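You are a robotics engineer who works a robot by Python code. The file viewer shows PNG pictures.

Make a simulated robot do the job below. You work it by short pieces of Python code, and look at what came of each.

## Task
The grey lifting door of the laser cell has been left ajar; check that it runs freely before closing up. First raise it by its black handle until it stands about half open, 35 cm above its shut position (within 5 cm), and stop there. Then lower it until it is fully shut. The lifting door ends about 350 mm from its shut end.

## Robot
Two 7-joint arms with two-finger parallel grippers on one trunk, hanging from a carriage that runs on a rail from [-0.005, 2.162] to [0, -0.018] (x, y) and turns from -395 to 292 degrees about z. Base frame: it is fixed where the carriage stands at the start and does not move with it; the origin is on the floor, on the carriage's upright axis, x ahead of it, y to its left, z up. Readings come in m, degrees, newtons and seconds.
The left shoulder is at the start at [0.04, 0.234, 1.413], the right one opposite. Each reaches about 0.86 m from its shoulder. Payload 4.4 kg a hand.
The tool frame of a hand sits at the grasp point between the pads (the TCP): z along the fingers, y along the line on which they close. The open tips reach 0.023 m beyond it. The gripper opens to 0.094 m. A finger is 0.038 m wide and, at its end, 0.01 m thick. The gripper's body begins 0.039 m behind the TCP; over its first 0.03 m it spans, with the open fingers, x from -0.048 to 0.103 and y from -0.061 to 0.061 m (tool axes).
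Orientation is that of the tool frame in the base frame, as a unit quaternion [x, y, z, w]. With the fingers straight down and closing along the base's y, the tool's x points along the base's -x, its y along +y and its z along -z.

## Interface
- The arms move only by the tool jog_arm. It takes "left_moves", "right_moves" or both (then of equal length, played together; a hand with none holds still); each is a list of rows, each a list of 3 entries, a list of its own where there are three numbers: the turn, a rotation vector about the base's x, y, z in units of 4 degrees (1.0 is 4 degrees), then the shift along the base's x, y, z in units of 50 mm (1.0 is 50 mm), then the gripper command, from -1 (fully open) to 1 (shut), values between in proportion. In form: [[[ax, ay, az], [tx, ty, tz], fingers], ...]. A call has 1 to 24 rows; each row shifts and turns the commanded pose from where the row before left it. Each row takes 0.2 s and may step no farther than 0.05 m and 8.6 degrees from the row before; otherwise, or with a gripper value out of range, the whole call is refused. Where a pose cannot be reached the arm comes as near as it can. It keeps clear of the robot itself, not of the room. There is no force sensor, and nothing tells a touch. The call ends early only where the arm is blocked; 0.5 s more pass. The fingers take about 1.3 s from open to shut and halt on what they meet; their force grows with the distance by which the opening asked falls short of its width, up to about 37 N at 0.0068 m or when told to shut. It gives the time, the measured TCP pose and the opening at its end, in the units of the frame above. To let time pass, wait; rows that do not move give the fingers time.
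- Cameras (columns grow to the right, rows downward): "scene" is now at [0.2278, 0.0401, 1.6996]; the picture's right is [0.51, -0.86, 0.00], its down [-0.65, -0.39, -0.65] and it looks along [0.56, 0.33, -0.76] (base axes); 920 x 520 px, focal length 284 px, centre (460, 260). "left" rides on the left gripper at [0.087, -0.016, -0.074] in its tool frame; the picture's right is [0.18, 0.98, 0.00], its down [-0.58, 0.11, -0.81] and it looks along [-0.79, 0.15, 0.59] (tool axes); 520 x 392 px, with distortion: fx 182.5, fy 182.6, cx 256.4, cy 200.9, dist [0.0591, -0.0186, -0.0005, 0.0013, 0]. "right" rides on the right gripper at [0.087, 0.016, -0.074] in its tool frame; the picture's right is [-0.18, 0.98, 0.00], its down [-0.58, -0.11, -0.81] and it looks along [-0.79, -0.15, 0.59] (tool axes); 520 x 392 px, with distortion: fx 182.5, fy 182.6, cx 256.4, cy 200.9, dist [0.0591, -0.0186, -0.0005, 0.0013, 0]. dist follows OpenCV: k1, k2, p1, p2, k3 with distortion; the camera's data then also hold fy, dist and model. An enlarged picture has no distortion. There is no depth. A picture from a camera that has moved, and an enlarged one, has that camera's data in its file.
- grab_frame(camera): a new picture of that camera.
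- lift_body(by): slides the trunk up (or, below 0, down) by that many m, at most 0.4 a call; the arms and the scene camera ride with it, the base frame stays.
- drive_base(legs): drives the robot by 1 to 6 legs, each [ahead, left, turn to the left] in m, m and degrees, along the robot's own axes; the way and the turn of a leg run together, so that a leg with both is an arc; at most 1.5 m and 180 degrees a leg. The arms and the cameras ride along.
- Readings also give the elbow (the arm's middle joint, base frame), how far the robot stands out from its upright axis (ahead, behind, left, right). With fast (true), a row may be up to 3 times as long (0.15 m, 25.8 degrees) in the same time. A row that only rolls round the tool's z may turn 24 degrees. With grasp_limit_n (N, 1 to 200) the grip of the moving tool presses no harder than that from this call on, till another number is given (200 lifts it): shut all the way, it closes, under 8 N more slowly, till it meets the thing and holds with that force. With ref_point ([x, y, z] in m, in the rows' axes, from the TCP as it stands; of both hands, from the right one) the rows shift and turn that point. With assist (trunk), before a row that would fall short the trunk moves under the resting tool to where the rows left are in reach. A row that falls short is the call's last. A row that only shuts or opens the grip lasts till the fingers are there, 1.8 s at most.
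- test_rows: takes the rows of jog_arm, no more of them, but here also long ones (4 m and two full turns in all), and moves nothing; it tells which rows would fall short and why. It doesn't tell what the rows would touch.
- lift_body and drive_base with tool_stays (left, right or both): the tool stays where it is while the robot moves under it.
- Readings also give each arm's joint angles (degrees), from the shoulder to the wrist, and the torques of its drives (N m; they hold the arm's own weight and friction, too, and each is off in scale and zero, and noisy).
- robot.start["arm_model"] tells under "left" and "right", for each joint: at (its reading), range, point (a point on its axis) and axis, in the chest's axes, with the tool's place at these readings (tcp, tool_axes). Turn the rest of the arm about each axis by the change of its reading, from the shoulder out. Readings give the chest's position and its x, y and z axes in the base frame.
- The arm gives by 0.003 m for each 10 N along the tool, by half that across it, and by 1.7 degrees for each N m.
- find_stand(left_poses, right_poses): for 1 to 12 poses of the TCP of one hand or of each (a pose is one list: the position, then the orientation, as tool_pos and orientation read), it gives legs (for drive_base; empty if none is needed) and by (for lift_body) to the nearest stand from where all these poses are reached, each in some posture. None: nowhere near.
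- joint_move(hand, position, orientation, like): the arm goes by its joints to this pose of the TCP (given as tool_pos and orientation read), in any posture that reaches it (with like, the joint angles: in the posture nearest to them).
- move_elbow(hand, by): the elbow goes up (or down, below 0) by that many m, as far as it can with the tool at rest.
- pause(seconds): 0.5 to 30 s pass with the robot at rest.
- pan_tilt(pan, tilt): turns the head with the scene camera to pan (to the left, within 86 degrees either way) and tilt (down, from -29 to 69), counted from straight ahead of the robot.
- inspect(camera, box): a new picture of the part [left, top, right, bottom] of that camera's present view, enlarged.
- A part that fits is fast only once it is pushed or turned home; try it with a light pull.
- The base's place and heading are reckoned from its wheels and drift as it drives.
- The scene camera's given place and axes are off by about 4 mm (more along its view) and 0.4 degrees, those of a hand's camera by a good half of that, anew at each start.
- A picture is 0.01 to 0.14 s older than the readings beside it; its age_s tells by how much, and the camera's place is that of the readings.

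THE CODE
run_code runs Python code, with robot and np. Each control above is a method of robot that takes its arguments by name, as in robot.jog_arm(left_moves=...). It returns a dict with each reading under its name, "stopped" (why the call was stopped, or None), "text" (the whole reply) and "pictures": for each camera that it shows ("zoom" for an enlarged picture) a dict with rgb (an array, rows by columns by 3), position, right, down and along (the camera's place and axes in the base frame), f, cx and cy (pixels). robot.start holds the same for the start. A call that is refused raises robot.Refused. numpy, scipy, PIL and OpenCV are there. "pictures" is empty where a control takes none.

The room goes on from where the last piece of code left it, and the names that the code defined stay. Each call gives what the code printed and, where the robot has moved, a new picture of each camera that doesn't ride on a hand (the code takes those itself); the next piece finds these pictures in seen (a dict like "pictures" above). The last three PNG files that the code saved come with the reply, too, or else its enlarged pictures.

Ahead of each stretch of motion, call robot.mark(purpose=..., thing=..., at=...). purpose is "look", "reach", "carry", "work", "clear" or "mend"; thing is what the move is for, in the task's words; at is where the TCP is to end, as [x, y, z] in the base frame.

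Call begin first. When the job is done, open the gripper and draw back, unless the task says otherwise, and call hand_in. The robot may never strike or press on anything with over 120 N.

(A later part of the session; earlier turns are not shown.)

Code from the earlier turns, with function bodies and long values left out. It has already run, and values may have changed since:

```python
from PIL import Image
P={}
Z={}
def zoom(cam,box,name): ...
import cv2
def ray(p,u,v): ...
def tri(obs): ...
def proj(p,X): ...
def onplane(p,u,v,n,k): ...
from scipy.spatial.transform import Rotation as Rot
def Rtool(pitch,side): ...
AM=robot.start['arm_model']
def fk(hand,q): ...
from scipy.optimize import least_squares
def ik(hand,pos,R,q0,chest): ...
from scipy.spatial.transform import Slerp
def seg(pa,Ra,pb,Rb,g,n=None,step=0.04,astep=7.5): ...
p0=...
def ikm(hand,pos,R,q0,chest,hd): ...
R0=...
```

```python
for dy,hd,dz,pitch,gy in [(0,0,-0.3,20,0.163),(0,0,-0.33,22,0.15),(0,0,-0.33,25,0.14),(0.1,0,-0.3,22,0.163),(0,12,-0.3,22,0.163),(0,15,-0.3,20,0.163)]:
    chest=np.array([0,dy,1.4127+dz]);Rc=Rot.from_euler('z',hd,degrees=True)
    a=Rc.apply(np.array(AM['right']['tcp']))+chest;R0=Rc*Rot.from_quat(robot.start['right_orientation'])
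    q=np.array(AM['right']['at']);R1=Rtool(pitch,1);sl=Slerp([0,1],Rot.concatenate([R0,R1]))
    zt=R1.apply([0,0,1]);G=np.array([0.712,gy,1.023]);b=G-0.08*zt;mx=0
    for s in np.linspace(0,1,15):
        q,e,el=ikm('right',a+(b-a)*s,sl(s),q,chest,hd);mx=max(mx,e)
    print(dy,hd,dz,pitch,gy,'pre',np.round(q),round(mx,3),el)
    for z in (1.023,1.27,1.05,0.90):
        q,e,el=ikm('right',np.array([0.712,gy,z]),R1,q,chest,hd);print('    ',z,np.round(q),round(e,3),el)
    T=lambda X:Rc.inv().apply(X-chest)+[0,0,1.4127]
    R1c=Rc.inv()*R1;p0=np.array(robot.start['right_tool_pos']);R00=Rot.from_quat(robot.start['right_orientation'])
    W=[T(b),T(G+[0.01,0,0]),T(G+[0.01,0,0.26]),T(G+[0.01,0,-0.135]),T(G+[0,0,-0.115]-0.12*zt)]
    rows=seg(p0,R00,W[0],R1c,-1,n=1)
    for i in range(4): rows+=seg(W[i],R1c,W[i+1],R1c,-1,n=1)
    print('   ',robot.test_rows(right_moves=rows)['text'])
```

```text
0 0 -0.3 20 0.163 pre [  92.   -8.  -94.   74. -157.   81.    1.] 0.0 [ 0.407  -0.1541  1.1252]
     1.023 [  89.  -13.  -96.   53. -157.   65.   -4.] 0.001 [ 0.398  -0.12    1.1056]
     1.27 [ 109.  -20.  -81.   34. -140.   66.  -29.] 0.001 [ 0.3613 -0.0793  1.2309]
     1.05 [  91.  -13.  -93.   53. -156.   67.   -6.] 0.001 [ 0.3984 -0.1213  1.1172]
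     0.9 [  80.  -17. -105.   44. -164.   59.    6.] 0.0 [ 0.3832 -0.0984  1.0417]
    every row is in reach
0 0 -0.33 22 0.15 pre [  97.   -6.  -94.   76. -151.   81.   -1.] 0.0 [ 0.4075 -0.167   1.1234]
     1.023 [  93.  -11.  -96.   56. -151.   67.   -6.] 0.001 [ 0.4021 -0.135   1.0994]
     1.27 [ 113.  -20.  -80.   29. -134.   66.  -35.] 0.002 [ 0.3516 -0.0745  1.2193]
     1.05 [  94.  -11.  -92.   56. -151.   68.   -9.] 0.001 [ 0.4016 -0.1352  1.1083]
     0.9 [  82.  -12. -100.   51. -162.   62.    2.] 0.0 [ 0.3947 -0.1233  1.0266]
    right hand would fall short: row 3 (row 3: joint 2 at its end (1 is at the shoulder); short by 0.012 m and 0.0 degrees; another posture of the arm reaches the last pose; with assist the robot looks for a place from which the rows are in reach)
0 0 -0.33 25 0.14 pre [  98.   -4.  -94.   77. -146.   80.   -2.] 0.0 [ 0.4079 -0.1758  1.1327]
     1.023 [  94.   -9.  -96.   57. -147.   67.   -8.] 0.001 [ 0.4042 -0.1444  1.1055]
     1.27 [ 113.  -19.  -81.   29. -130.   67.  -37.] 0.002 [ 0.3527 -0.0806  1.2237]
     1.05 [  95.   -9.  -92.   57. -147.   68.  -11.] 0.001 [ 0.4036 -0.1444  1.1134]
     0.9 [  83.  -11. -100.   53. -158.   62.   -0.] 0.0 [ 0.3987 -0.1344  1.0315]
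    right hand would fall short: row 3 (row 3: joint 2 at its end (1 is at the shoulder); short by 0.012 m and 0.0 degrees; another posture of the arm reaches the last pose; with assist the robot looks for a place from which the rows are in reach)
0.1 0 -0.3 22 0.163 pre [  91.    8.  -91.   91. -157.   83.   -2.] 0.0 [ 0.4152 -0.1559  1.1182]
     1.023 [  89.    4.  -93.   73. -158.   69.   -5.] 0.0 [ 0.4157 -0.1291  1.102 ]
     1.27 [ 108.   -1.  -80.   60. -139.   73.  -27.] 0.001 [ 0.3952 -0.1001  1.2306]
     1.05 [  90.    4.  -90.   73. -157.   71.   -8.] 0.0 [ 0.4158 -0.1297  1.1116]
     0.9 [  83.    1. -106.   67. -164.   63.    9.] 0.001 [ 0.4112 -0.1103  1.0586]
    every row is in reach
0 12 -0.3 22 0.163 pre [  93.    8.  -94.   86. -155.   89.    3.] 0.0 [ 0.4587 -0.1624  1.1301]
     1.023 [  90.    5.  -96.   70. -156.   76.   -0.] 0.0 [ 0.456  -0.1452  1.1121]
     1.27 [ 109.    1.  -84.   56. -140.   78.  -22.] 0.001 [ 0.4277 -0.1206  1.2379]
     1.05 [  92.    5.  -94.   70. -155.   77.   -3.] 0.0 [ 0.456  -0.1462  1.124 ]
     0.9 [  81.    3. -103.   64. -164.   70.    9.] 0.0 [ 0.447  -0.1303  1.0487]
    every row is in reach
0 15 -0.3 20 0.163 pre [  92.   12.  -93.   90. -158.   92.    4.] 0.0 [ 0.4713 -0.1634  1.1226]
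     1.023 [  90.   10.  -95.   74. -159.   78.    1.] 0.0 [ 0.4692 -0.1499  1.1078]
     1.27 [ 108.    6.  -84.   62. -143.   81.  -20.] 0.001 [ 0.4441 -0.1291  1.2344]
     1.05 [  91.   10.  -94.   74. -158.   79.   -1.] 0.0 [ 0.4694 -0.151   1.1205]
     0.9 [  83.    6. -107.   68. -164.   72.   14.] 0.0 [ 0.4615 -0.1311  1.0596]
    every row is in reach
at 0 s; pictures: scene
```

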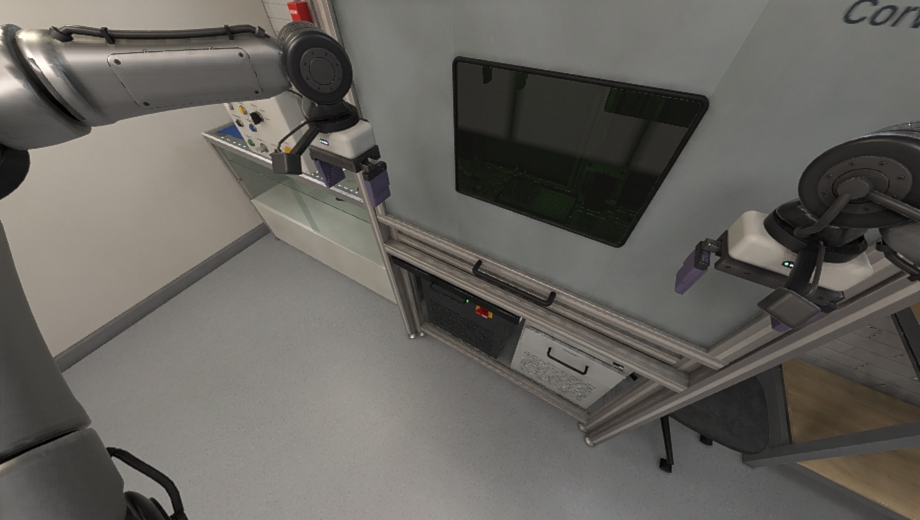

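```python
def show(r,keys=('t','stopped','right_tool_pos','right_orientation','right_width','right_joint angles','right_joint torques','chest position','robot x, y, heading')):
    for k in keys: print(k,r.get(k))
robot.mark(purpose='reach',thing='black handle of the lifting door',at=[0.712,0.163,1.023])
r=robot.drive_base(legs=[[0,0.11,0]]);show(r)
if not r['stopped']:
    r=robot.lift_body(by=-0.3);show(r);print(r['left_tool_pos'])
for c in ['left','right']:
    p=robot.grab_frame(camera=c)['pictures'][c];P[c+'1']=p
    Image.fromarray(p['rgb']).resize((1040,784),Image.LANCZOS).save(f'{c}1.png')
```

```text
t 1.4
stopped None
right_tool_pos [0.5743, -0.048, 1.4156]
right_orientation [0.0, 1.0, 0.0, 0.0]
right_width 0.0942
right_joint angles [106.1, 30.7, -88.5, 83.8, -77.1, 101.0, -125.4]
right_joint torques [14.08, -1.57, 11.13, -1.91, 0.09, 0.25, 0.08]
chest position [0.0005, 0.1087, 1.4129]
robot x, y, heading [-0.0017, 0.1101, 0.2]
t 5.8
stopped None
right_tool_pos [0.5734, -0.0488, 1.1164]
right_orientation [0.0, 1.0, 0.0, 0.0]
right_width 0.0942
right_joint angles [106.1, 30.7, -88.4, 83.9, -77.1, 101.0, -125.4]
right_joint torques [14.09, -1.37, 10.25, -1.33, -0.03, 0.03, 0.19]
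chest position [0.0008, 0.1082, 1.1147]
robot x, y, heading [-0.0023, 0.1079, -0.3]
[0.4823, 0.5, 1.1441]
at 6 s; pictures: scene, left1.png, right1.png
```

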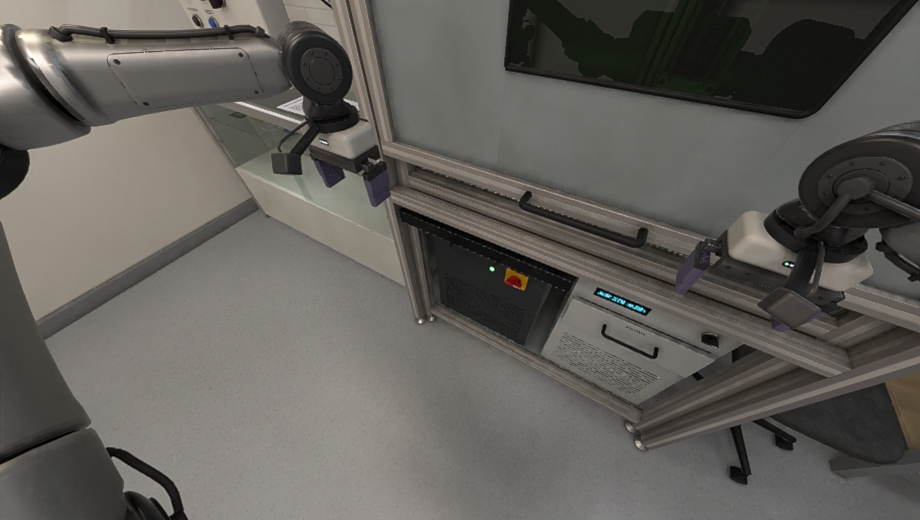

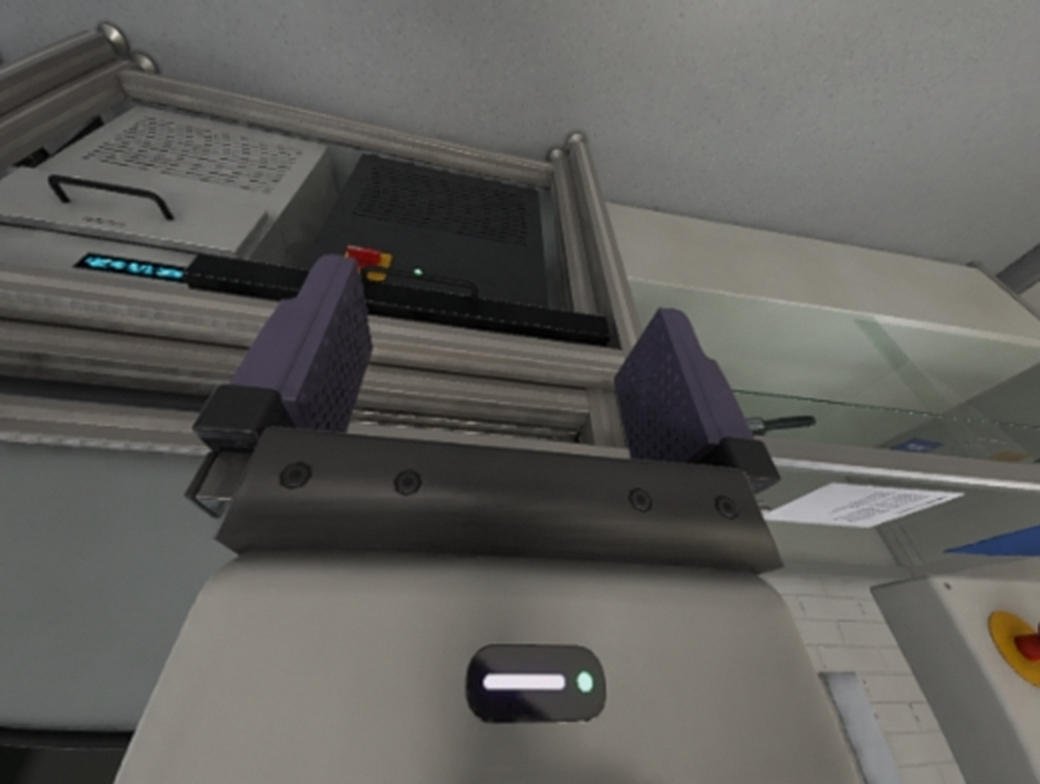

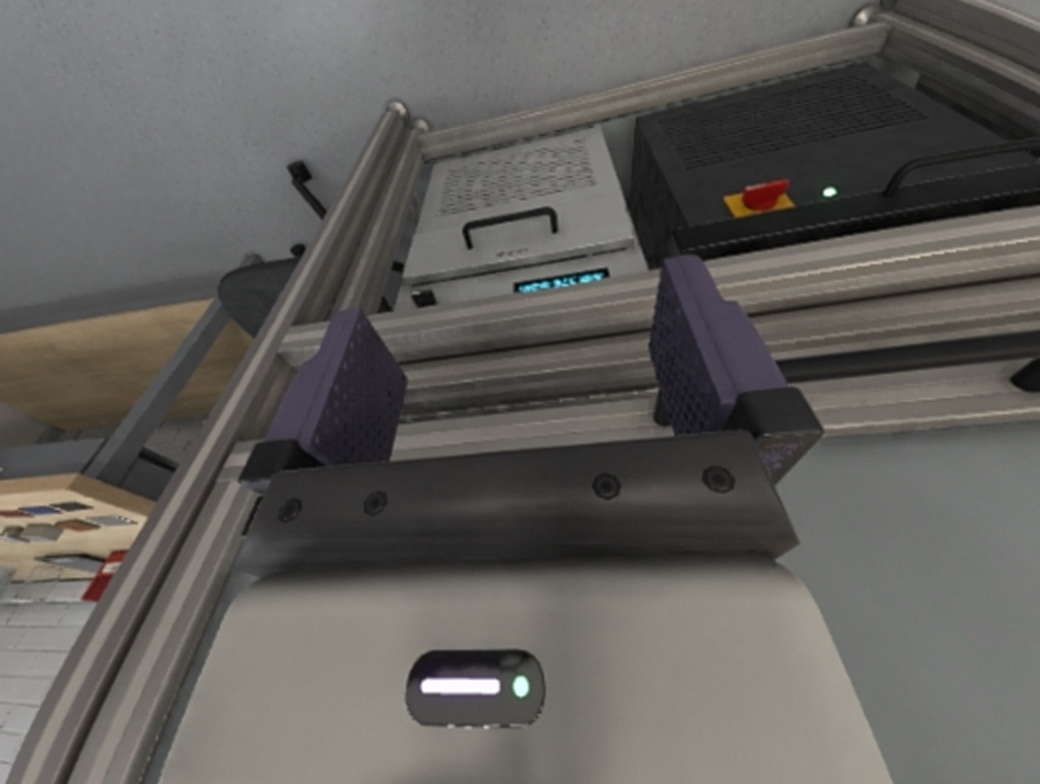

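```python
zoom('scene',[505,175,665,265],'zs1')
zoom('scene',[370,125,530,225],'zsl1')
zoom('scene',[760,290,920,390],'zsr1')
```

```text
zs1 (520, 920, 3) {'position': array([0.2278, 0.1485, 1.4005]), 'right': array([ 0.5099, -0.8602,  0.    ]), 'down': array([-0.6528, -0.3869, -0.6512]), 'along': array([ 0.5602,  0.3321, -0.7589]), 'f': 1630.3, 'cx': -258.8, 'cy': 490.0, 'age_s': 0.039}
zsl1 (520, 920, 3) {'position': array([0.2278, 0.1485, 1.4005]), 'right': array([ 0.5099, -0.8602,  0.    ]), 'down': array([-0.6528, -0.3869, -0.6512]), 'along': array([ 0.5602,  0.3321, -0.7589]), 'f': 1474.4, 'cx': 512.0, 'cy': 702.0, 'age_s': 0.039}
zsr1 (520, 920, 3) {'position': array([0.2278, 0.1485, 1.4005]), 'right': array([ 0.5099, -0.8602,  0.    ]), 'down': array([-0.6528, -0.3869, -0.6512]), 'along': array([ 0.5602,  0.3321, -0.7589]), 'f': 1474.4, 'cx': -1472.0, 'cy': -156.0, 'age_s': 0.039}
at 6 s; pictures: zs1.png, zsl1.png, zsr1.png
```

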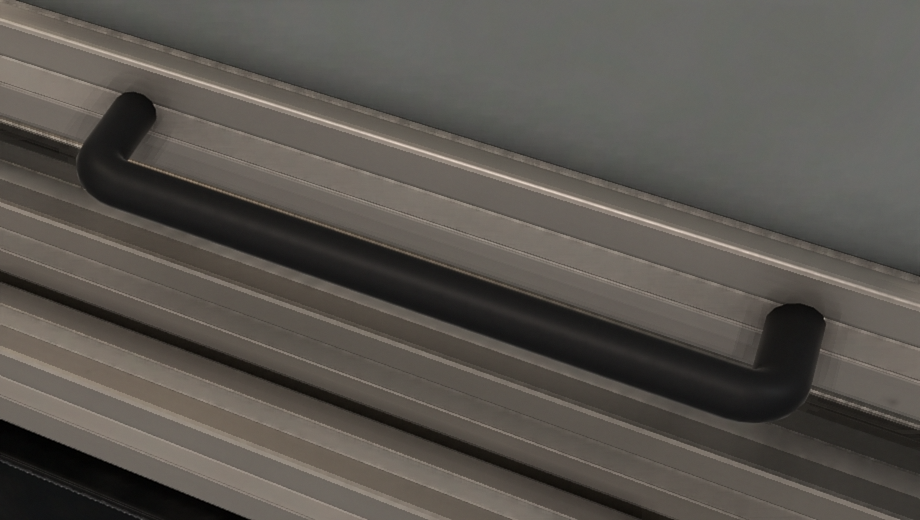

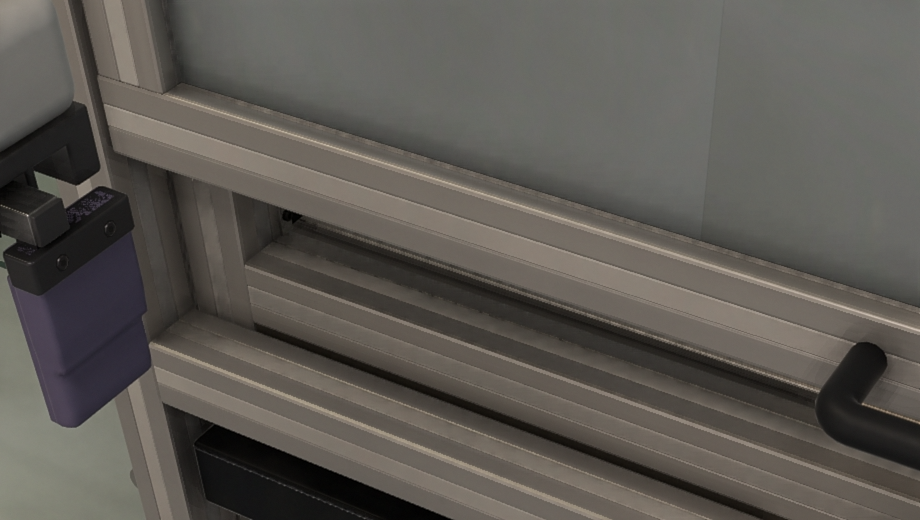

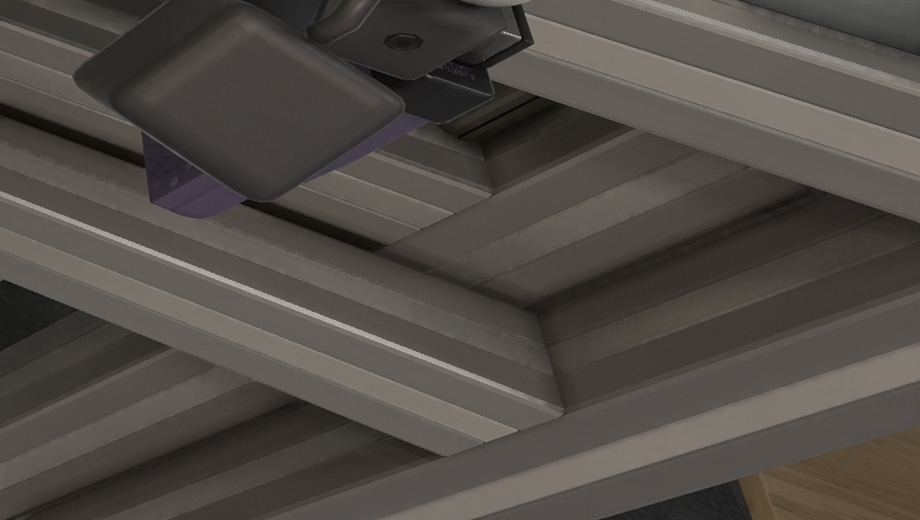

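```python
print('footL',tri([(Z['zs'],259,125),(Z['zl'],436,259),(Z['zr'],421,201),(Z['zs1'],137,109)]),tri([(Z['zs'],259,125),(Z['zs1'],137,109)]))
print('footR',tri([(Z['zs'],682,309),(Z['zl'],89,204),(Z['zr'],54,268),(Z['zs1'],795,323)]),tri([(Z['zs'],682,309),(Z['zs1'],795,323)]))
print('cornL',tri([(Z['zs'],222,184),(Z['zl'],434,202),(Z['zr'],470,126),(Z['zs1'],92,172)]),tri([(Z['zs'],222,184),(Z['zs1'],92,172)]))
print('cornR',tri([(Z['zs'],653,374),(Z['zl'],62,144),(Z['zr'],66,203),(Z['zs1'],780,404)]),tri([(Z['zs'],653,374),(Z['zs1'],780,404)]))
print('doorbotL',tri([(Z['zsl2'],317,141),(Z['zsl1'],113,150)]))
print('doortopL',tri([(Z['zsl2'],296,62),(Z['zsl1'],98,74)]))
print('sillL',tri([(Z['zsl2'],367,341),(Z['zsl1'],150,343)]))
print('sillR',tri([(Z['zsr'],417,393),(Z['zsr1'],563,412)]))
print('sillRbot',tri([(Z['zsr'],364,422),(Z['zsr1'],447,457)]))
def smooth(pts,Rs,gs,n):
    rows=[]
    for i in range(len(pts)-1):
        rv=np.degrees((Rs[i+1]*Rs[i].inv()).as_rotvec())
        rows.append([list(map(float,rv/4)),list(map(float,(pts[i+1]-pts[i])/0.05)),float(gs[i+1])])
    return rows
R1=Rtool(22,1);zt=R1.apply([0,0,1])
G=np.array([0.711,0.163,1.023]);pre=G-0.075*zt
p0=np.array(r['right_tool_pos']);R0=Rot.from_quat(r['right_orientation'])
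print(np.degrees((R1*R0.inv()).magnitude()))
n=18
u=np.linspace(0,1,n+1);s=0.5*u+0.5*(3*u**2-2*u**3)
c1=pre-0.07*zt+[0,-0.03,0]
pts=[(1-a)**2*p0+2*a*(1-a)*c1+a*a*pre for a in s]
sl=Slerp([0,1],Rot.concatenate([R0,R1]));Rs=[sl(a) for a in s]
gs=[-1+min(1,a*1.3)*0.75 for a in s]
rowsA=smooth(pts,Rs,gs,n)
print(max(np.linalg.norm(x[0])*4 for x in rowsA),max(np.linalg.norm(x[1])*.05 for x in rowsA))
print(robot.test_rows(right_moves=rowsA+seg(pre,R1,G,R1,-0.25,n=1)+seg(G,R1,G+[0,0,0.26],R1,1,n=1)+seg(G+[0,0,0.26],R1,G-[0,0,0.13],R1,1,n=1))['text'])
for p_,R_ in list(zip(pts,Rs))[::2]:
    corners=np.array([[x,y,z] for x in(-0.048,0.115) for y in(-0.07,0.07) for z in (-0.039,-0.11)]+[[x,y,0.023] for x in(-0.019,0.019) for y in(-0.057,0.057)])
    W=R_.apply(corners)+p_;print(p_,W.max(0))
```

```text
footL (array([0.7566, 0.2829, 1.021 ]), [0.0037, 0.0034, 0.0035, 0.0033]) (array([0.7625, 0.2837, 1.0122]), [0.0015, 0.0015])
footR (array([0.7587, 0.0454, 1.0197]), [0.0031, 0.0024, 0.0027, 0.0029]) (array([0.7653, 0.0437, 1.0108]), [0.0014, 0.0014])
cornL (array([0.7114, 0.2824, 1.0208]), [0.0055, 0.0025, 0.0046, 0.0029]) (array([0.7155, 0.2821, 1.0132]), [0.0026, 0.0026])
cornR (array([0.7145, 0.0447, 1.0199]), [0.0025, 0.0031, 0.0022, 0.0024]) (array([0.72  , 0.043 , 1.0122]), [0.0009, 0.0009])
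doorbotL (array([0.7595, 0.7117, 0.9901]), [0.0021, 0.0021])
doortopL (array([0.763 , 0.7145, 1.03  ]), [0.0018, 0.0018])
sillL (array([0.7583, 0.7153, 0.8648]), [0.0019, 0.0019])
sillR (array([ 0.7604, -0.3803,  0.8689]), [0.0004, 0.0004])
sillRbot (array([ 0.7578, -0.3795,  0.8273]), [0.0002, 0.0002])
108.22182173608047
7.496847733432202 0.018593524844836427
every row is in reach
[ 0.5734 -0.0488  1.1164] [0.6214 0.0212 1.2264]
[ 0.5742 -0.0232  1.1108] [0.6259 0.0555 1.2282]
[0.5764 0.0099 1.1032] [0.631  0.1    1.2294]
[0.5807 0.0456 1.0944] [0.6353 0.1478 1.2281]
[0.5876 0.0796 1.0851] [0.6385 0.1925 1.223 ]
[0.597  0.109  1.0761] [0.6517 0.2291 1.2133]
[0.6084 0.1319 1.0678] [0.6632 0.255  1.1997]
[0.6207 0.1479 1.0606] [0.6725 0.2701 1.1841]
[0.6324 0.1578 1.055 ] [0.6795 0.2766 1.169 ]
[0.6415 0.163  1.0511] [0.6841 0.278  1.1572]
at 6 s; pictures: scene
```

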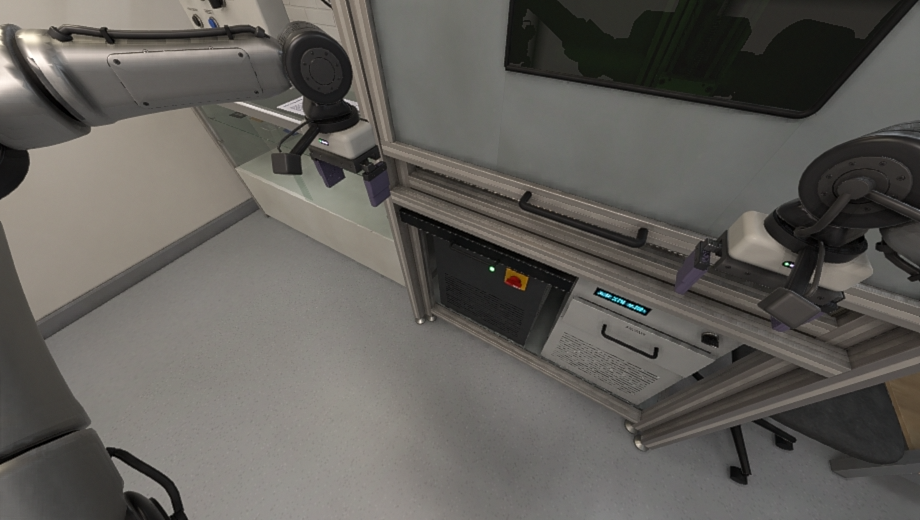

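```python
robot.mark(purpose='reach',thing='black handle of the lifting door',at=[0.712,0.163,1.021])
r=robot.jog_arm(right_moves=rowsA);show(r)
p=robot.grab_frame(camera='right')['pictures']['right'];P['right2']=p
Image.fromarray(p['rgb']).resize((1040,784),Image.LANCZOS).save('right2.png')
print({k:v for k,v in p.items() if k!='rgb'})
print(proj(p,[[0.712,0.045,1.021],[0.757,0.045,1.021],[0.712,0.163,1.021],[0.712,0.282,1.021],[0.757,0.282,1.021]])*2)
```

```text
t 9.9
stopped None
right_tool_pos [0.6406, 0.1648, 1.0491]
right_orientation [0.584, 0.587, 0.396, 0.397]
right_width 0.0588
right_joint angles [94.0, 8.9, -94.6, 91.1, -154.6, 81.0, 0.5]
right_joint torques [13.1, -0.18, 11.56, -0.16, -0.9, 0.17, 0.14]
chest position [-0.0003, 0.1082, 1.1064]
robot x, y, heading [-0.0023, 0.1079, -0.3]
{'position': array([0.578 , 0.2508, 1.0932]), 'right': array([ 0.3664, -0.1818,  0.9126]), 'down': array([-0.788 , -0.5821,  0.2004]), 'along': array([ 0.4947, -0.7925, -0.3566]), 'f': 182.5, 'cx': 256.4, 'cy': 200.9, 'fy': 182.6, 'dist': array([ 0.0591, -0.0186, -0.0005,  0.0013,  0.    ]), 'model': 'radial', 'age_s': 0.049}
[[ 542.3236  401.4197]
 [ 561.7684  354.6436]
 [ 510.9919  244.3134]
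 [ 404.18   -280.3379]
 [ 491.1908 -279.174 ]]
at 10 s; pictures: scene, right2.png
```

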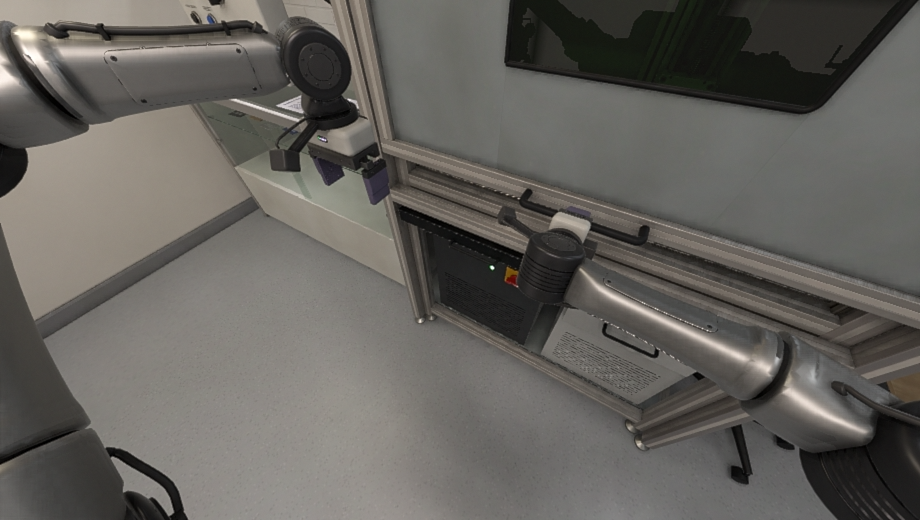

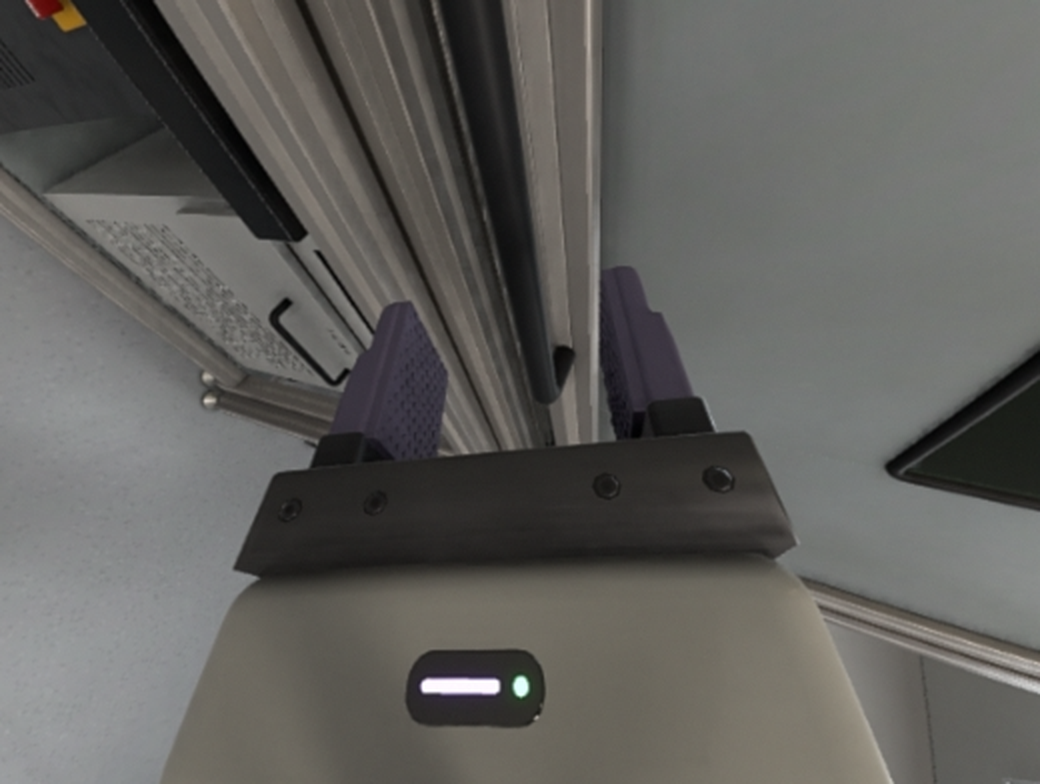

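```python
zoom('right',[160,60,346,220],'zr2')
zoom('right',[245,155,311,215],'zr2b')
p=Z['zr2'];im=p['rgb'].copy()
for X in [[0.712,y,1.021] for y in np.linspace(0.045,0.22,8)]+[[0.757,0.045,1.021]]:
    u,v=proj(p,X)[0];cv2.circle(im,(int(u),int(v)),1,(255,0,0),-1)
Image.fromarray(im).resize((1040,784),Image.LANCZOS).save('zr2o.png')
```

```text
zr2 (392, 520, 3) {'position': array([0.578 , 0.2508, 1.0932]), 'right': array([ 0.3664, -0.1818,  0.9126]), 'down': array([-0.788 , -0.5821,  0.2004]), 'along': array([ 0.4947, -0.7925, -0.3566]), 'f': 458.1, 'cx': 268.6, 'cy': 343.6, 'age_s': 0.049}
zr2b (392, 520, 3) {'position': array([0.578 , 0.2508, 1.0932]), 'right': array([ 0.3664, -0.1818,  0.9126]), 'down': array([-0.788 , -0.5821,  0.2004]), 'along': array([ 0.4947, -0.7925, -0.3566]), 'f': 1196.6, 'cx': 119.2, 'cy': 299.4, 'age_s': 0.049}
at 10 s; pictures: zr2.png, zr2b.png, zr2o.png
```

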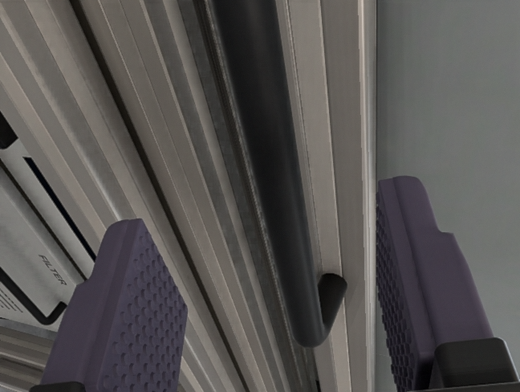

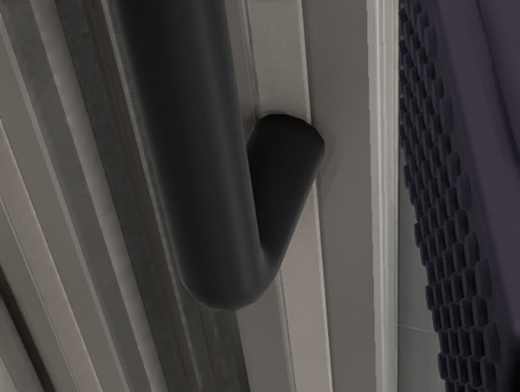

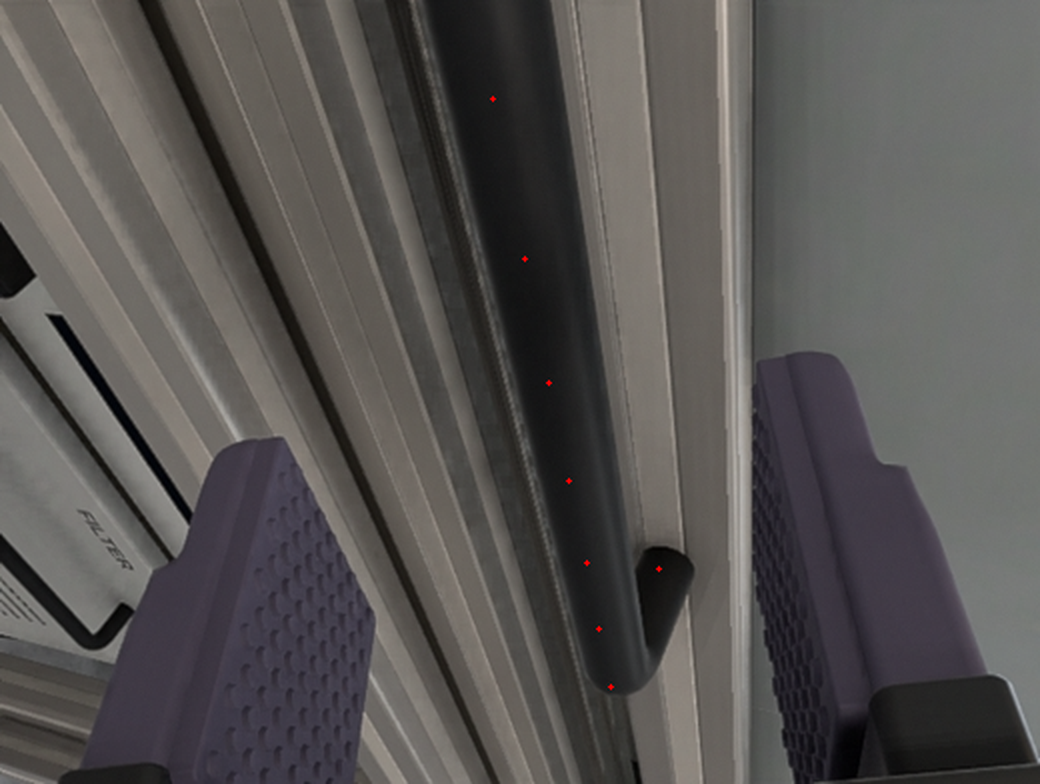

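```python
print('footR',tri([(Z['zs'],682,309),(Z['zl'],89,204),(Z['zr'],54,268),(Z['zs1'],795,323),(Z['zr2b'],290,139)]))
print('footR right cam only',tri([(Z['zr'],54,268),(Z['zr2b'],290,139)]))
for uv in [(247,10),(270,130),(298,270)]:
    print('bar',onplane(Z['zr2'],*uv,[1,0,0],0.713))
for uv in [(25,65),(107,200)]:
    print('sill edge',onplane(Z['zr2'],*uv,[1,0,0],0.750),onplane(Z['zr2'],*uv,[1,0,0],0.758))
print('sill edge from right cam 0',onplane(Z['zrr'],223,123,[1,0,0],0.750),onplane(Z['zrr'],223,123,[1,0,0],0.758))
print('door top edge',onplane(Z['zr2'],361,30,[1,0,0],0.758))
zoom('right',[60,0,290,170],'zr2c')
```

```text
footR (array([0.7579, 0.0455, 1.0214]), [0.0034, 0.002, 0.002, 0.0038, 0.0019])
footR right cam only (array([0.7578, 0.0468, 1.0234]), [0.0001, 0.0001])
bar [0.713  0.2046 1.0231]
bar [0.713  0.1692 1.0233]
bar [0.713  0.102  1.0241]
sill edge [0.75   0.1753 0.8804] [0.758  0.1718 0.8705]
sill edge [0.75   0.0975 0.885 ] [0.758  0.0904 0.8753]
sill edge from right cam 0 [ 0.75   -0.3636  0.8907] [ 0.758  -0.3705  0.8725]
door top edge [0.758  0.1808 1.0429]
zr2c (392, 520, 3) {'position': array([0.578 , 0.2508, 1.0932]), 'right': array([ 0.3664, -0.1818,  0.9126]), 'down': array([-0.788 , -0.5821,  0.2004]), 'along': array([ 0.4947, -0.7925, -0.3566]), 'f': 425.4, 'cx': 441.9, 'cy': 455.4, 'age_s': 0.049}
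at 10 s; pictures: zr2c.png
```

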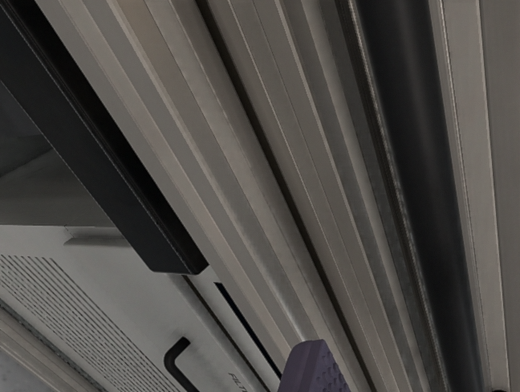

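```python
def line(d,n,g,ease=0.6):
    u=np.linspace(0,1,n+1);s=(1-ease)*u+ease*(3*u**2-2*u**3)
    return [[[0,0,0],list(map(float,np.array(d)*(s[i+1]-s[i])/0.05)),float(g)] for i in range(n)]
robot.mark(purpose='reach',thing='black handle of the lifting door',at=[0.712,0.164,1.023])
r=robot.jog_arm(right_moves=line([0.071,0,-0.027],6,-0.25)+[[[0,0,0],[0,0,0],1]]);show(r)
rg=r
p=robot.grab_frame(camera='right')['pictures']['right'];P['right3']=p
Image.fromarray(p['rgb']).resize((1040,784),Image.LANCZOS).save('right3.png')
```

```text
t 13.2
stopped None
right_tool_pos [0.711, 0.164, 1.0221]
right_orientation [0.585, 0.587, 0.395, 0.396]
right_width 0.0179
right_joint angles [92.6, 4.6, -99.1, 73.5, -154.4, 67.1, -0.8]
right_joint torques [22.43, -0.2, 15.61, -3.26, -2.31, 0.15, -0.02]
chest position [-0.0015, 0.1092, 1.113]
robot x, y, heading [-0.0024, 0.1079, -0.3]
at 13 s; pictures: scene, right3.png
```

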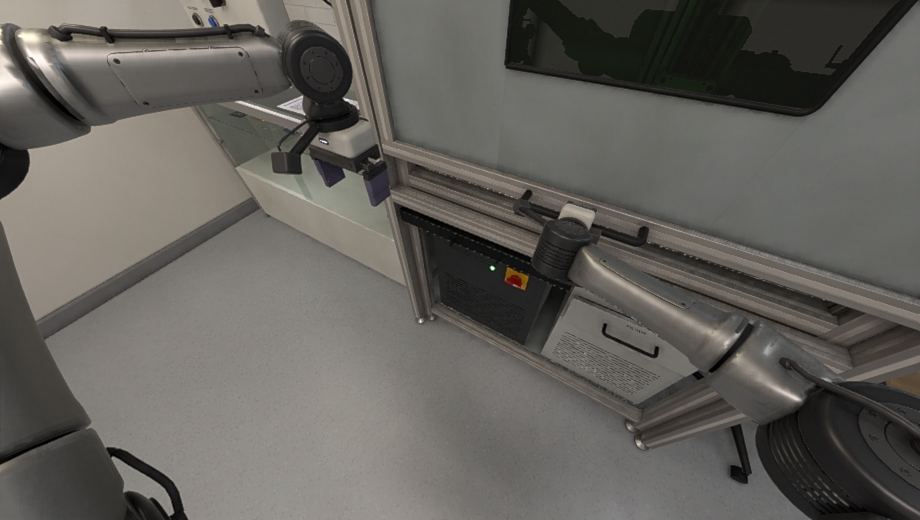

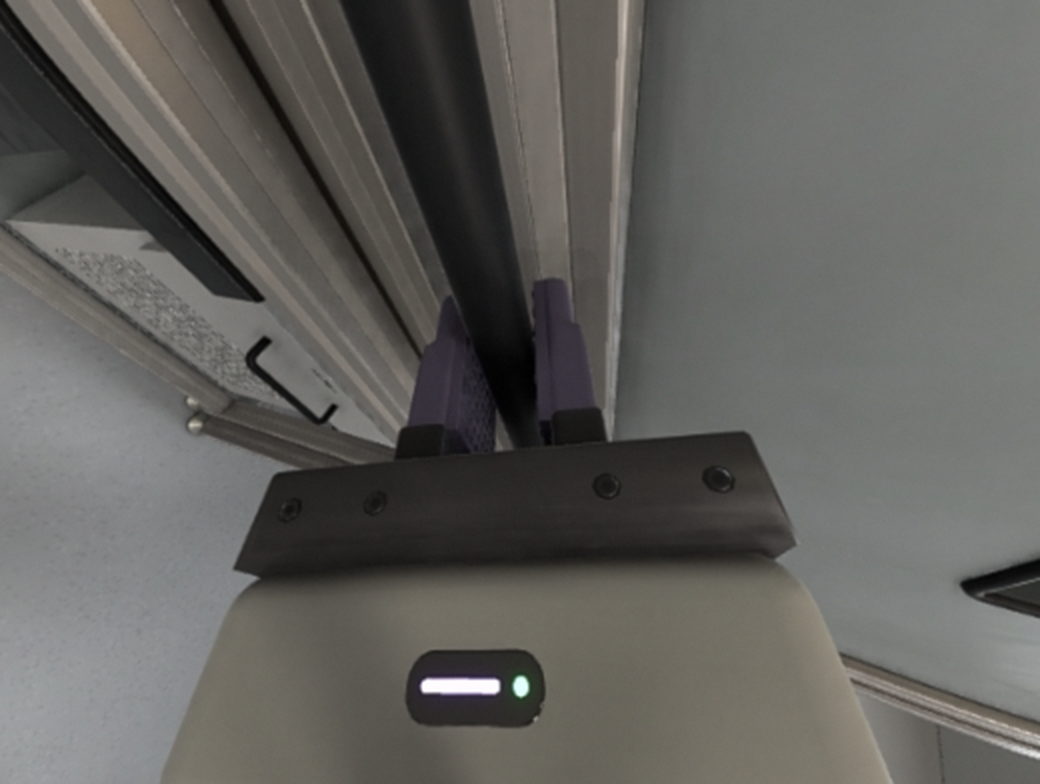

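```python
robot.mark(purpose='work',thing='lifting door, raised by its black handle to half open',at=[0.712,0.164,1.253])
r=robot.jog_arm(right_moves=line([0,0,0.232],22,1,ease=0.7));show(r)
ru=r
p=robot.grab_frame(camera='right')['pictures']['right'];P['right4']=p
Image.fromarray(p['rgb']).resize((1040,784),Image.LANCZOS).save('right4.png')
zoom('scene',[330,20,570,240],'zup')
```

```text
t 18.0
stopped None
right_tool_pos [0.7119, 0.1639, 1.2568]
right_orientation [0.587, 0.589, 0.394, 0.392]
right_width 0.0179
right_joint angles [110.3, 1.5, -87.6, 62.0, -133.9, 70.2, -22.7]
right_joint torques [21.51, 4.36, 13.0, -5.12, -2.55, -0.34, 0.02]
chest position [-0.0012, 0.1094, 1.1131]
robot x, y, heading [-0.0023, 0.1079, -0.3]
zup (520, 920, 3) {'position': array([0.227 , 0.1488, 1.3989]), 'right': array([ 0.51  , -0.8602, -0.0007]), 'down': array([-0.6534, -0.3868, -0.6507]), 'along': array([ 0.5594,  0.3323, -0.7593]), 'f': 670.2, 'cx': 483.6, 'cy': 567.3, 'age_s': 0.036}
at 18 s; pictures: scene, right4.png, zup.png
```

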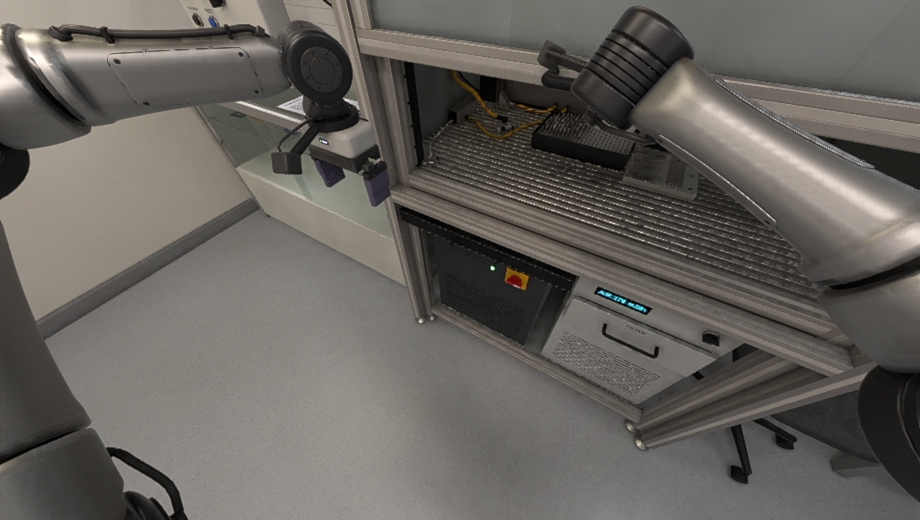

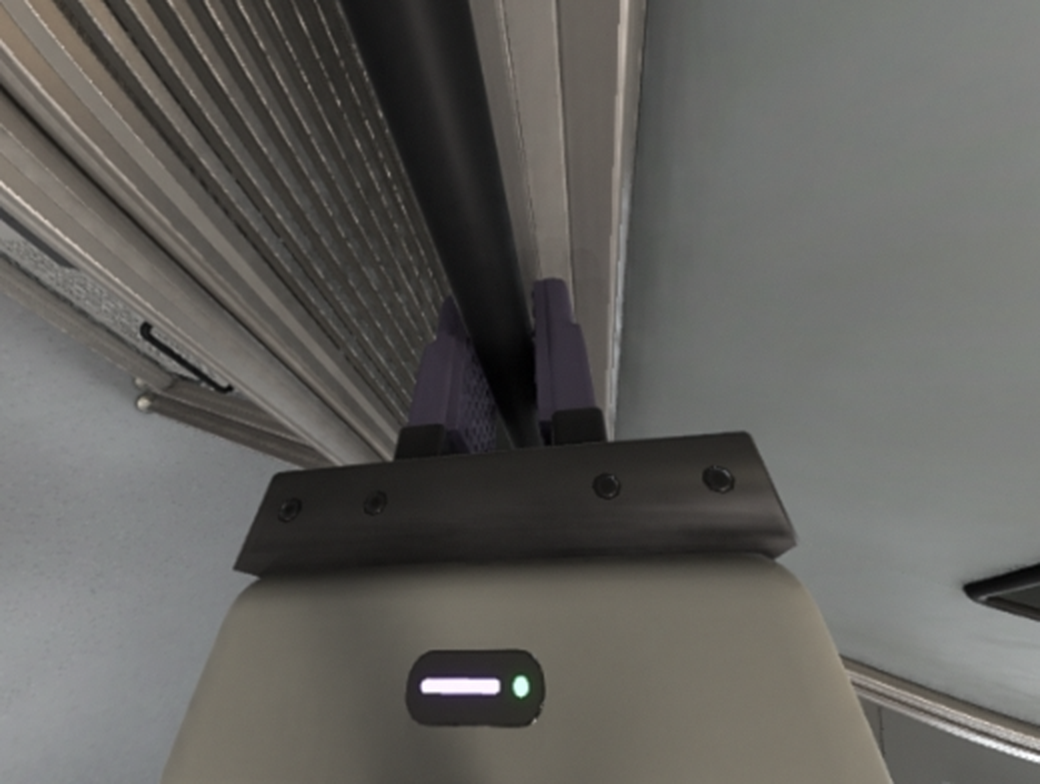

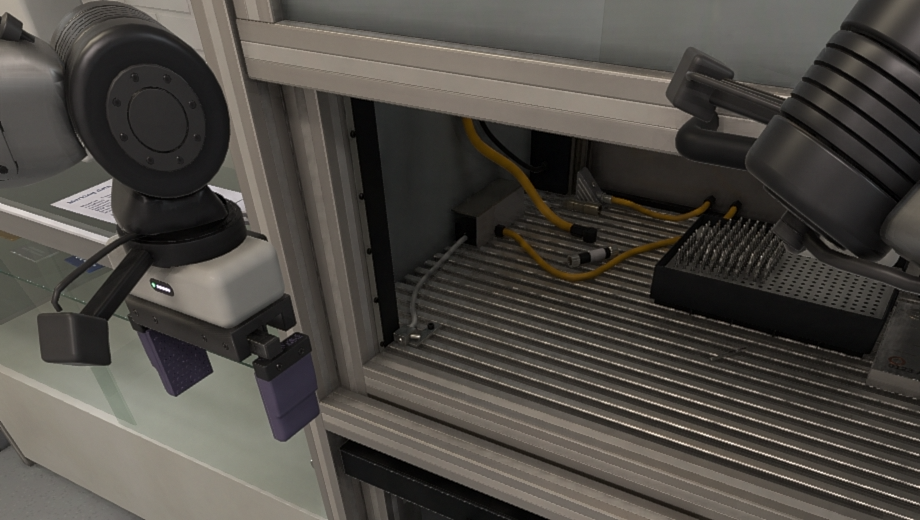

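```python
a=onplane(Z['zup'],249,78,[1,0,0],0.757);b=onplane(Z['zup'],319,402,[1,0,0],0.757);b2=onplane(Z['zup'],319,402,[1,0,0],0.749)
print(a,b,b2,'opening',a[2]-b[2],a[2]-b2[2])
print('before',onplane(Z['zsl1'],113,150,[1,0,0],0.757))
r=robot.pause(seconds=2.0);show(r)
print(robot.test_rows(right_moves=line([0,0,-0.375],24,1))['text'])
```

```text
[0.757  0.7146 1.2235] [0.757  0.7177 0.8659] [0.749  0.7091 0.874 ] opening 0.3575263407369419 0.3494815047852472
before [0.757  0.7119 0.9916]
t 20.0
stopped None
right_tool_pos [0.7119, 0.1639, 1.2569]
right_orientation [0.587, 0.588, 0.394, 0.393]
right_width 0.0179
right_joint angles [110.3, 1.5, -87.6, 62.0, -133.9, 70.2, -22.6]
right_joint torques [21.18, 5.44, 13.57, -5.6, -2.49, -0.33, 0.07]
chest position [-0.0012, 0.1094, 1.1131]
robot x, y, heading [-0.0024, 0.1079, -0.3]
every row is in reach
at 20 s; pictures: scene
```

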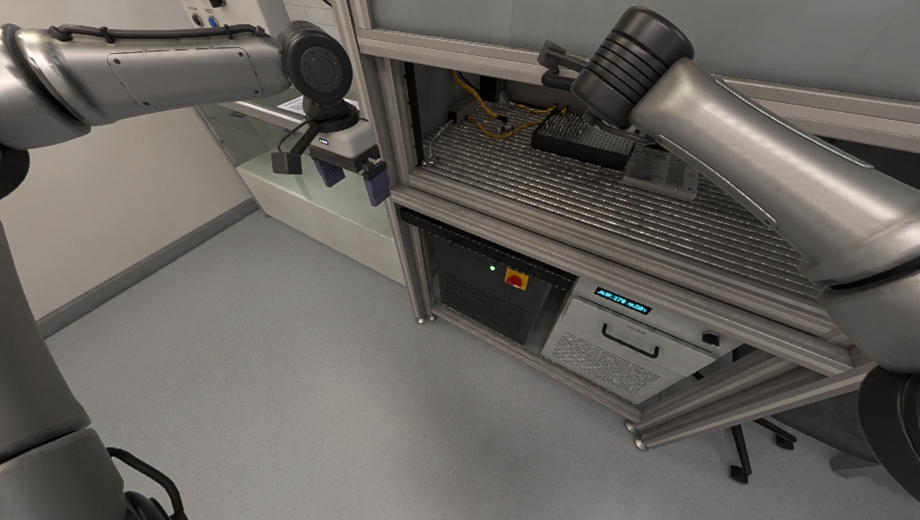

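```python
robot.mark(purpose='work',thing='lifting door, lowered by its black handle until shut',at=[0.712,0.164,0.902])
r=robot.jog_arm(right_moves=line([0,0,-0.335],24,1,ease=0.7));show(r)
rd=r
zoom('scene',[380,160,470,230],'zd1')
zoom('scene',[790,310,910,390],'zd2')
zoom('right',[100,0,340,180],'zd3')
```

```text
t 25.3
stopped None
right_tool_pos [0.7116, 0.1643, 0.9323]
right_orientation [0.582, 0.583, 0.401, 0.4]
right_width 0.0179
right_joint angles [90.9, 1.2, -113.6, 70.4, -157.9, 62.0, 14.3]
right_joint torques [11.79, 2.03, 6.47, -4.14, 0.18, 0.13, 0.03]
chest position [0.0004, 0.1087, 1.1141]
robot x, y, heading [-0.0023, 0.1079, -0.3]
zd1 (520, 920, 3) {'position': array([0.2277, 0.1485, 1.4   ]), 'right': array([ 0.5099, -0.8602,  0.    ]), 'down': array([-0.6529, -0.387 , -0.6511]), 'along': array([ 0.5601,  0.332 , -0.759 ]), 'f': 2106.2, 'cx': 720.0, 'cy': 742.9, 'age_s': 0.045}
zd2 (520, 920, 3) {'position': array([0.2277, 0.1485, 1.4   ]), 'right': array([ 0.5099, -0.8602,  0.    ]), 'down': array([-0.6529, -0.387 , -0.6511]), 'along': array([ 0.5601,  0.332 , -0.759 ]), 'f': 1842.9, 'cx': -2070.0, 'cy': -325.0, 'age_s': 0.045}
zd3 (392, 520, 3) {'position': array([0.6492, 0.252 , 0.9746]), 'right': array([ 0.3517, -0.1825,  0.9182]), 'down': array([-0.7901, -0.5839,  0.1865]), 'along': array([ 0.5021, -0.791 , -0.3495]), 'f': 404.8, 'cx': 337.0, 'cy': 431.4, 'age_s': 0.038}
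at 25 s; pictures: scene, zd1.png, zd2.png, zd3.png
```

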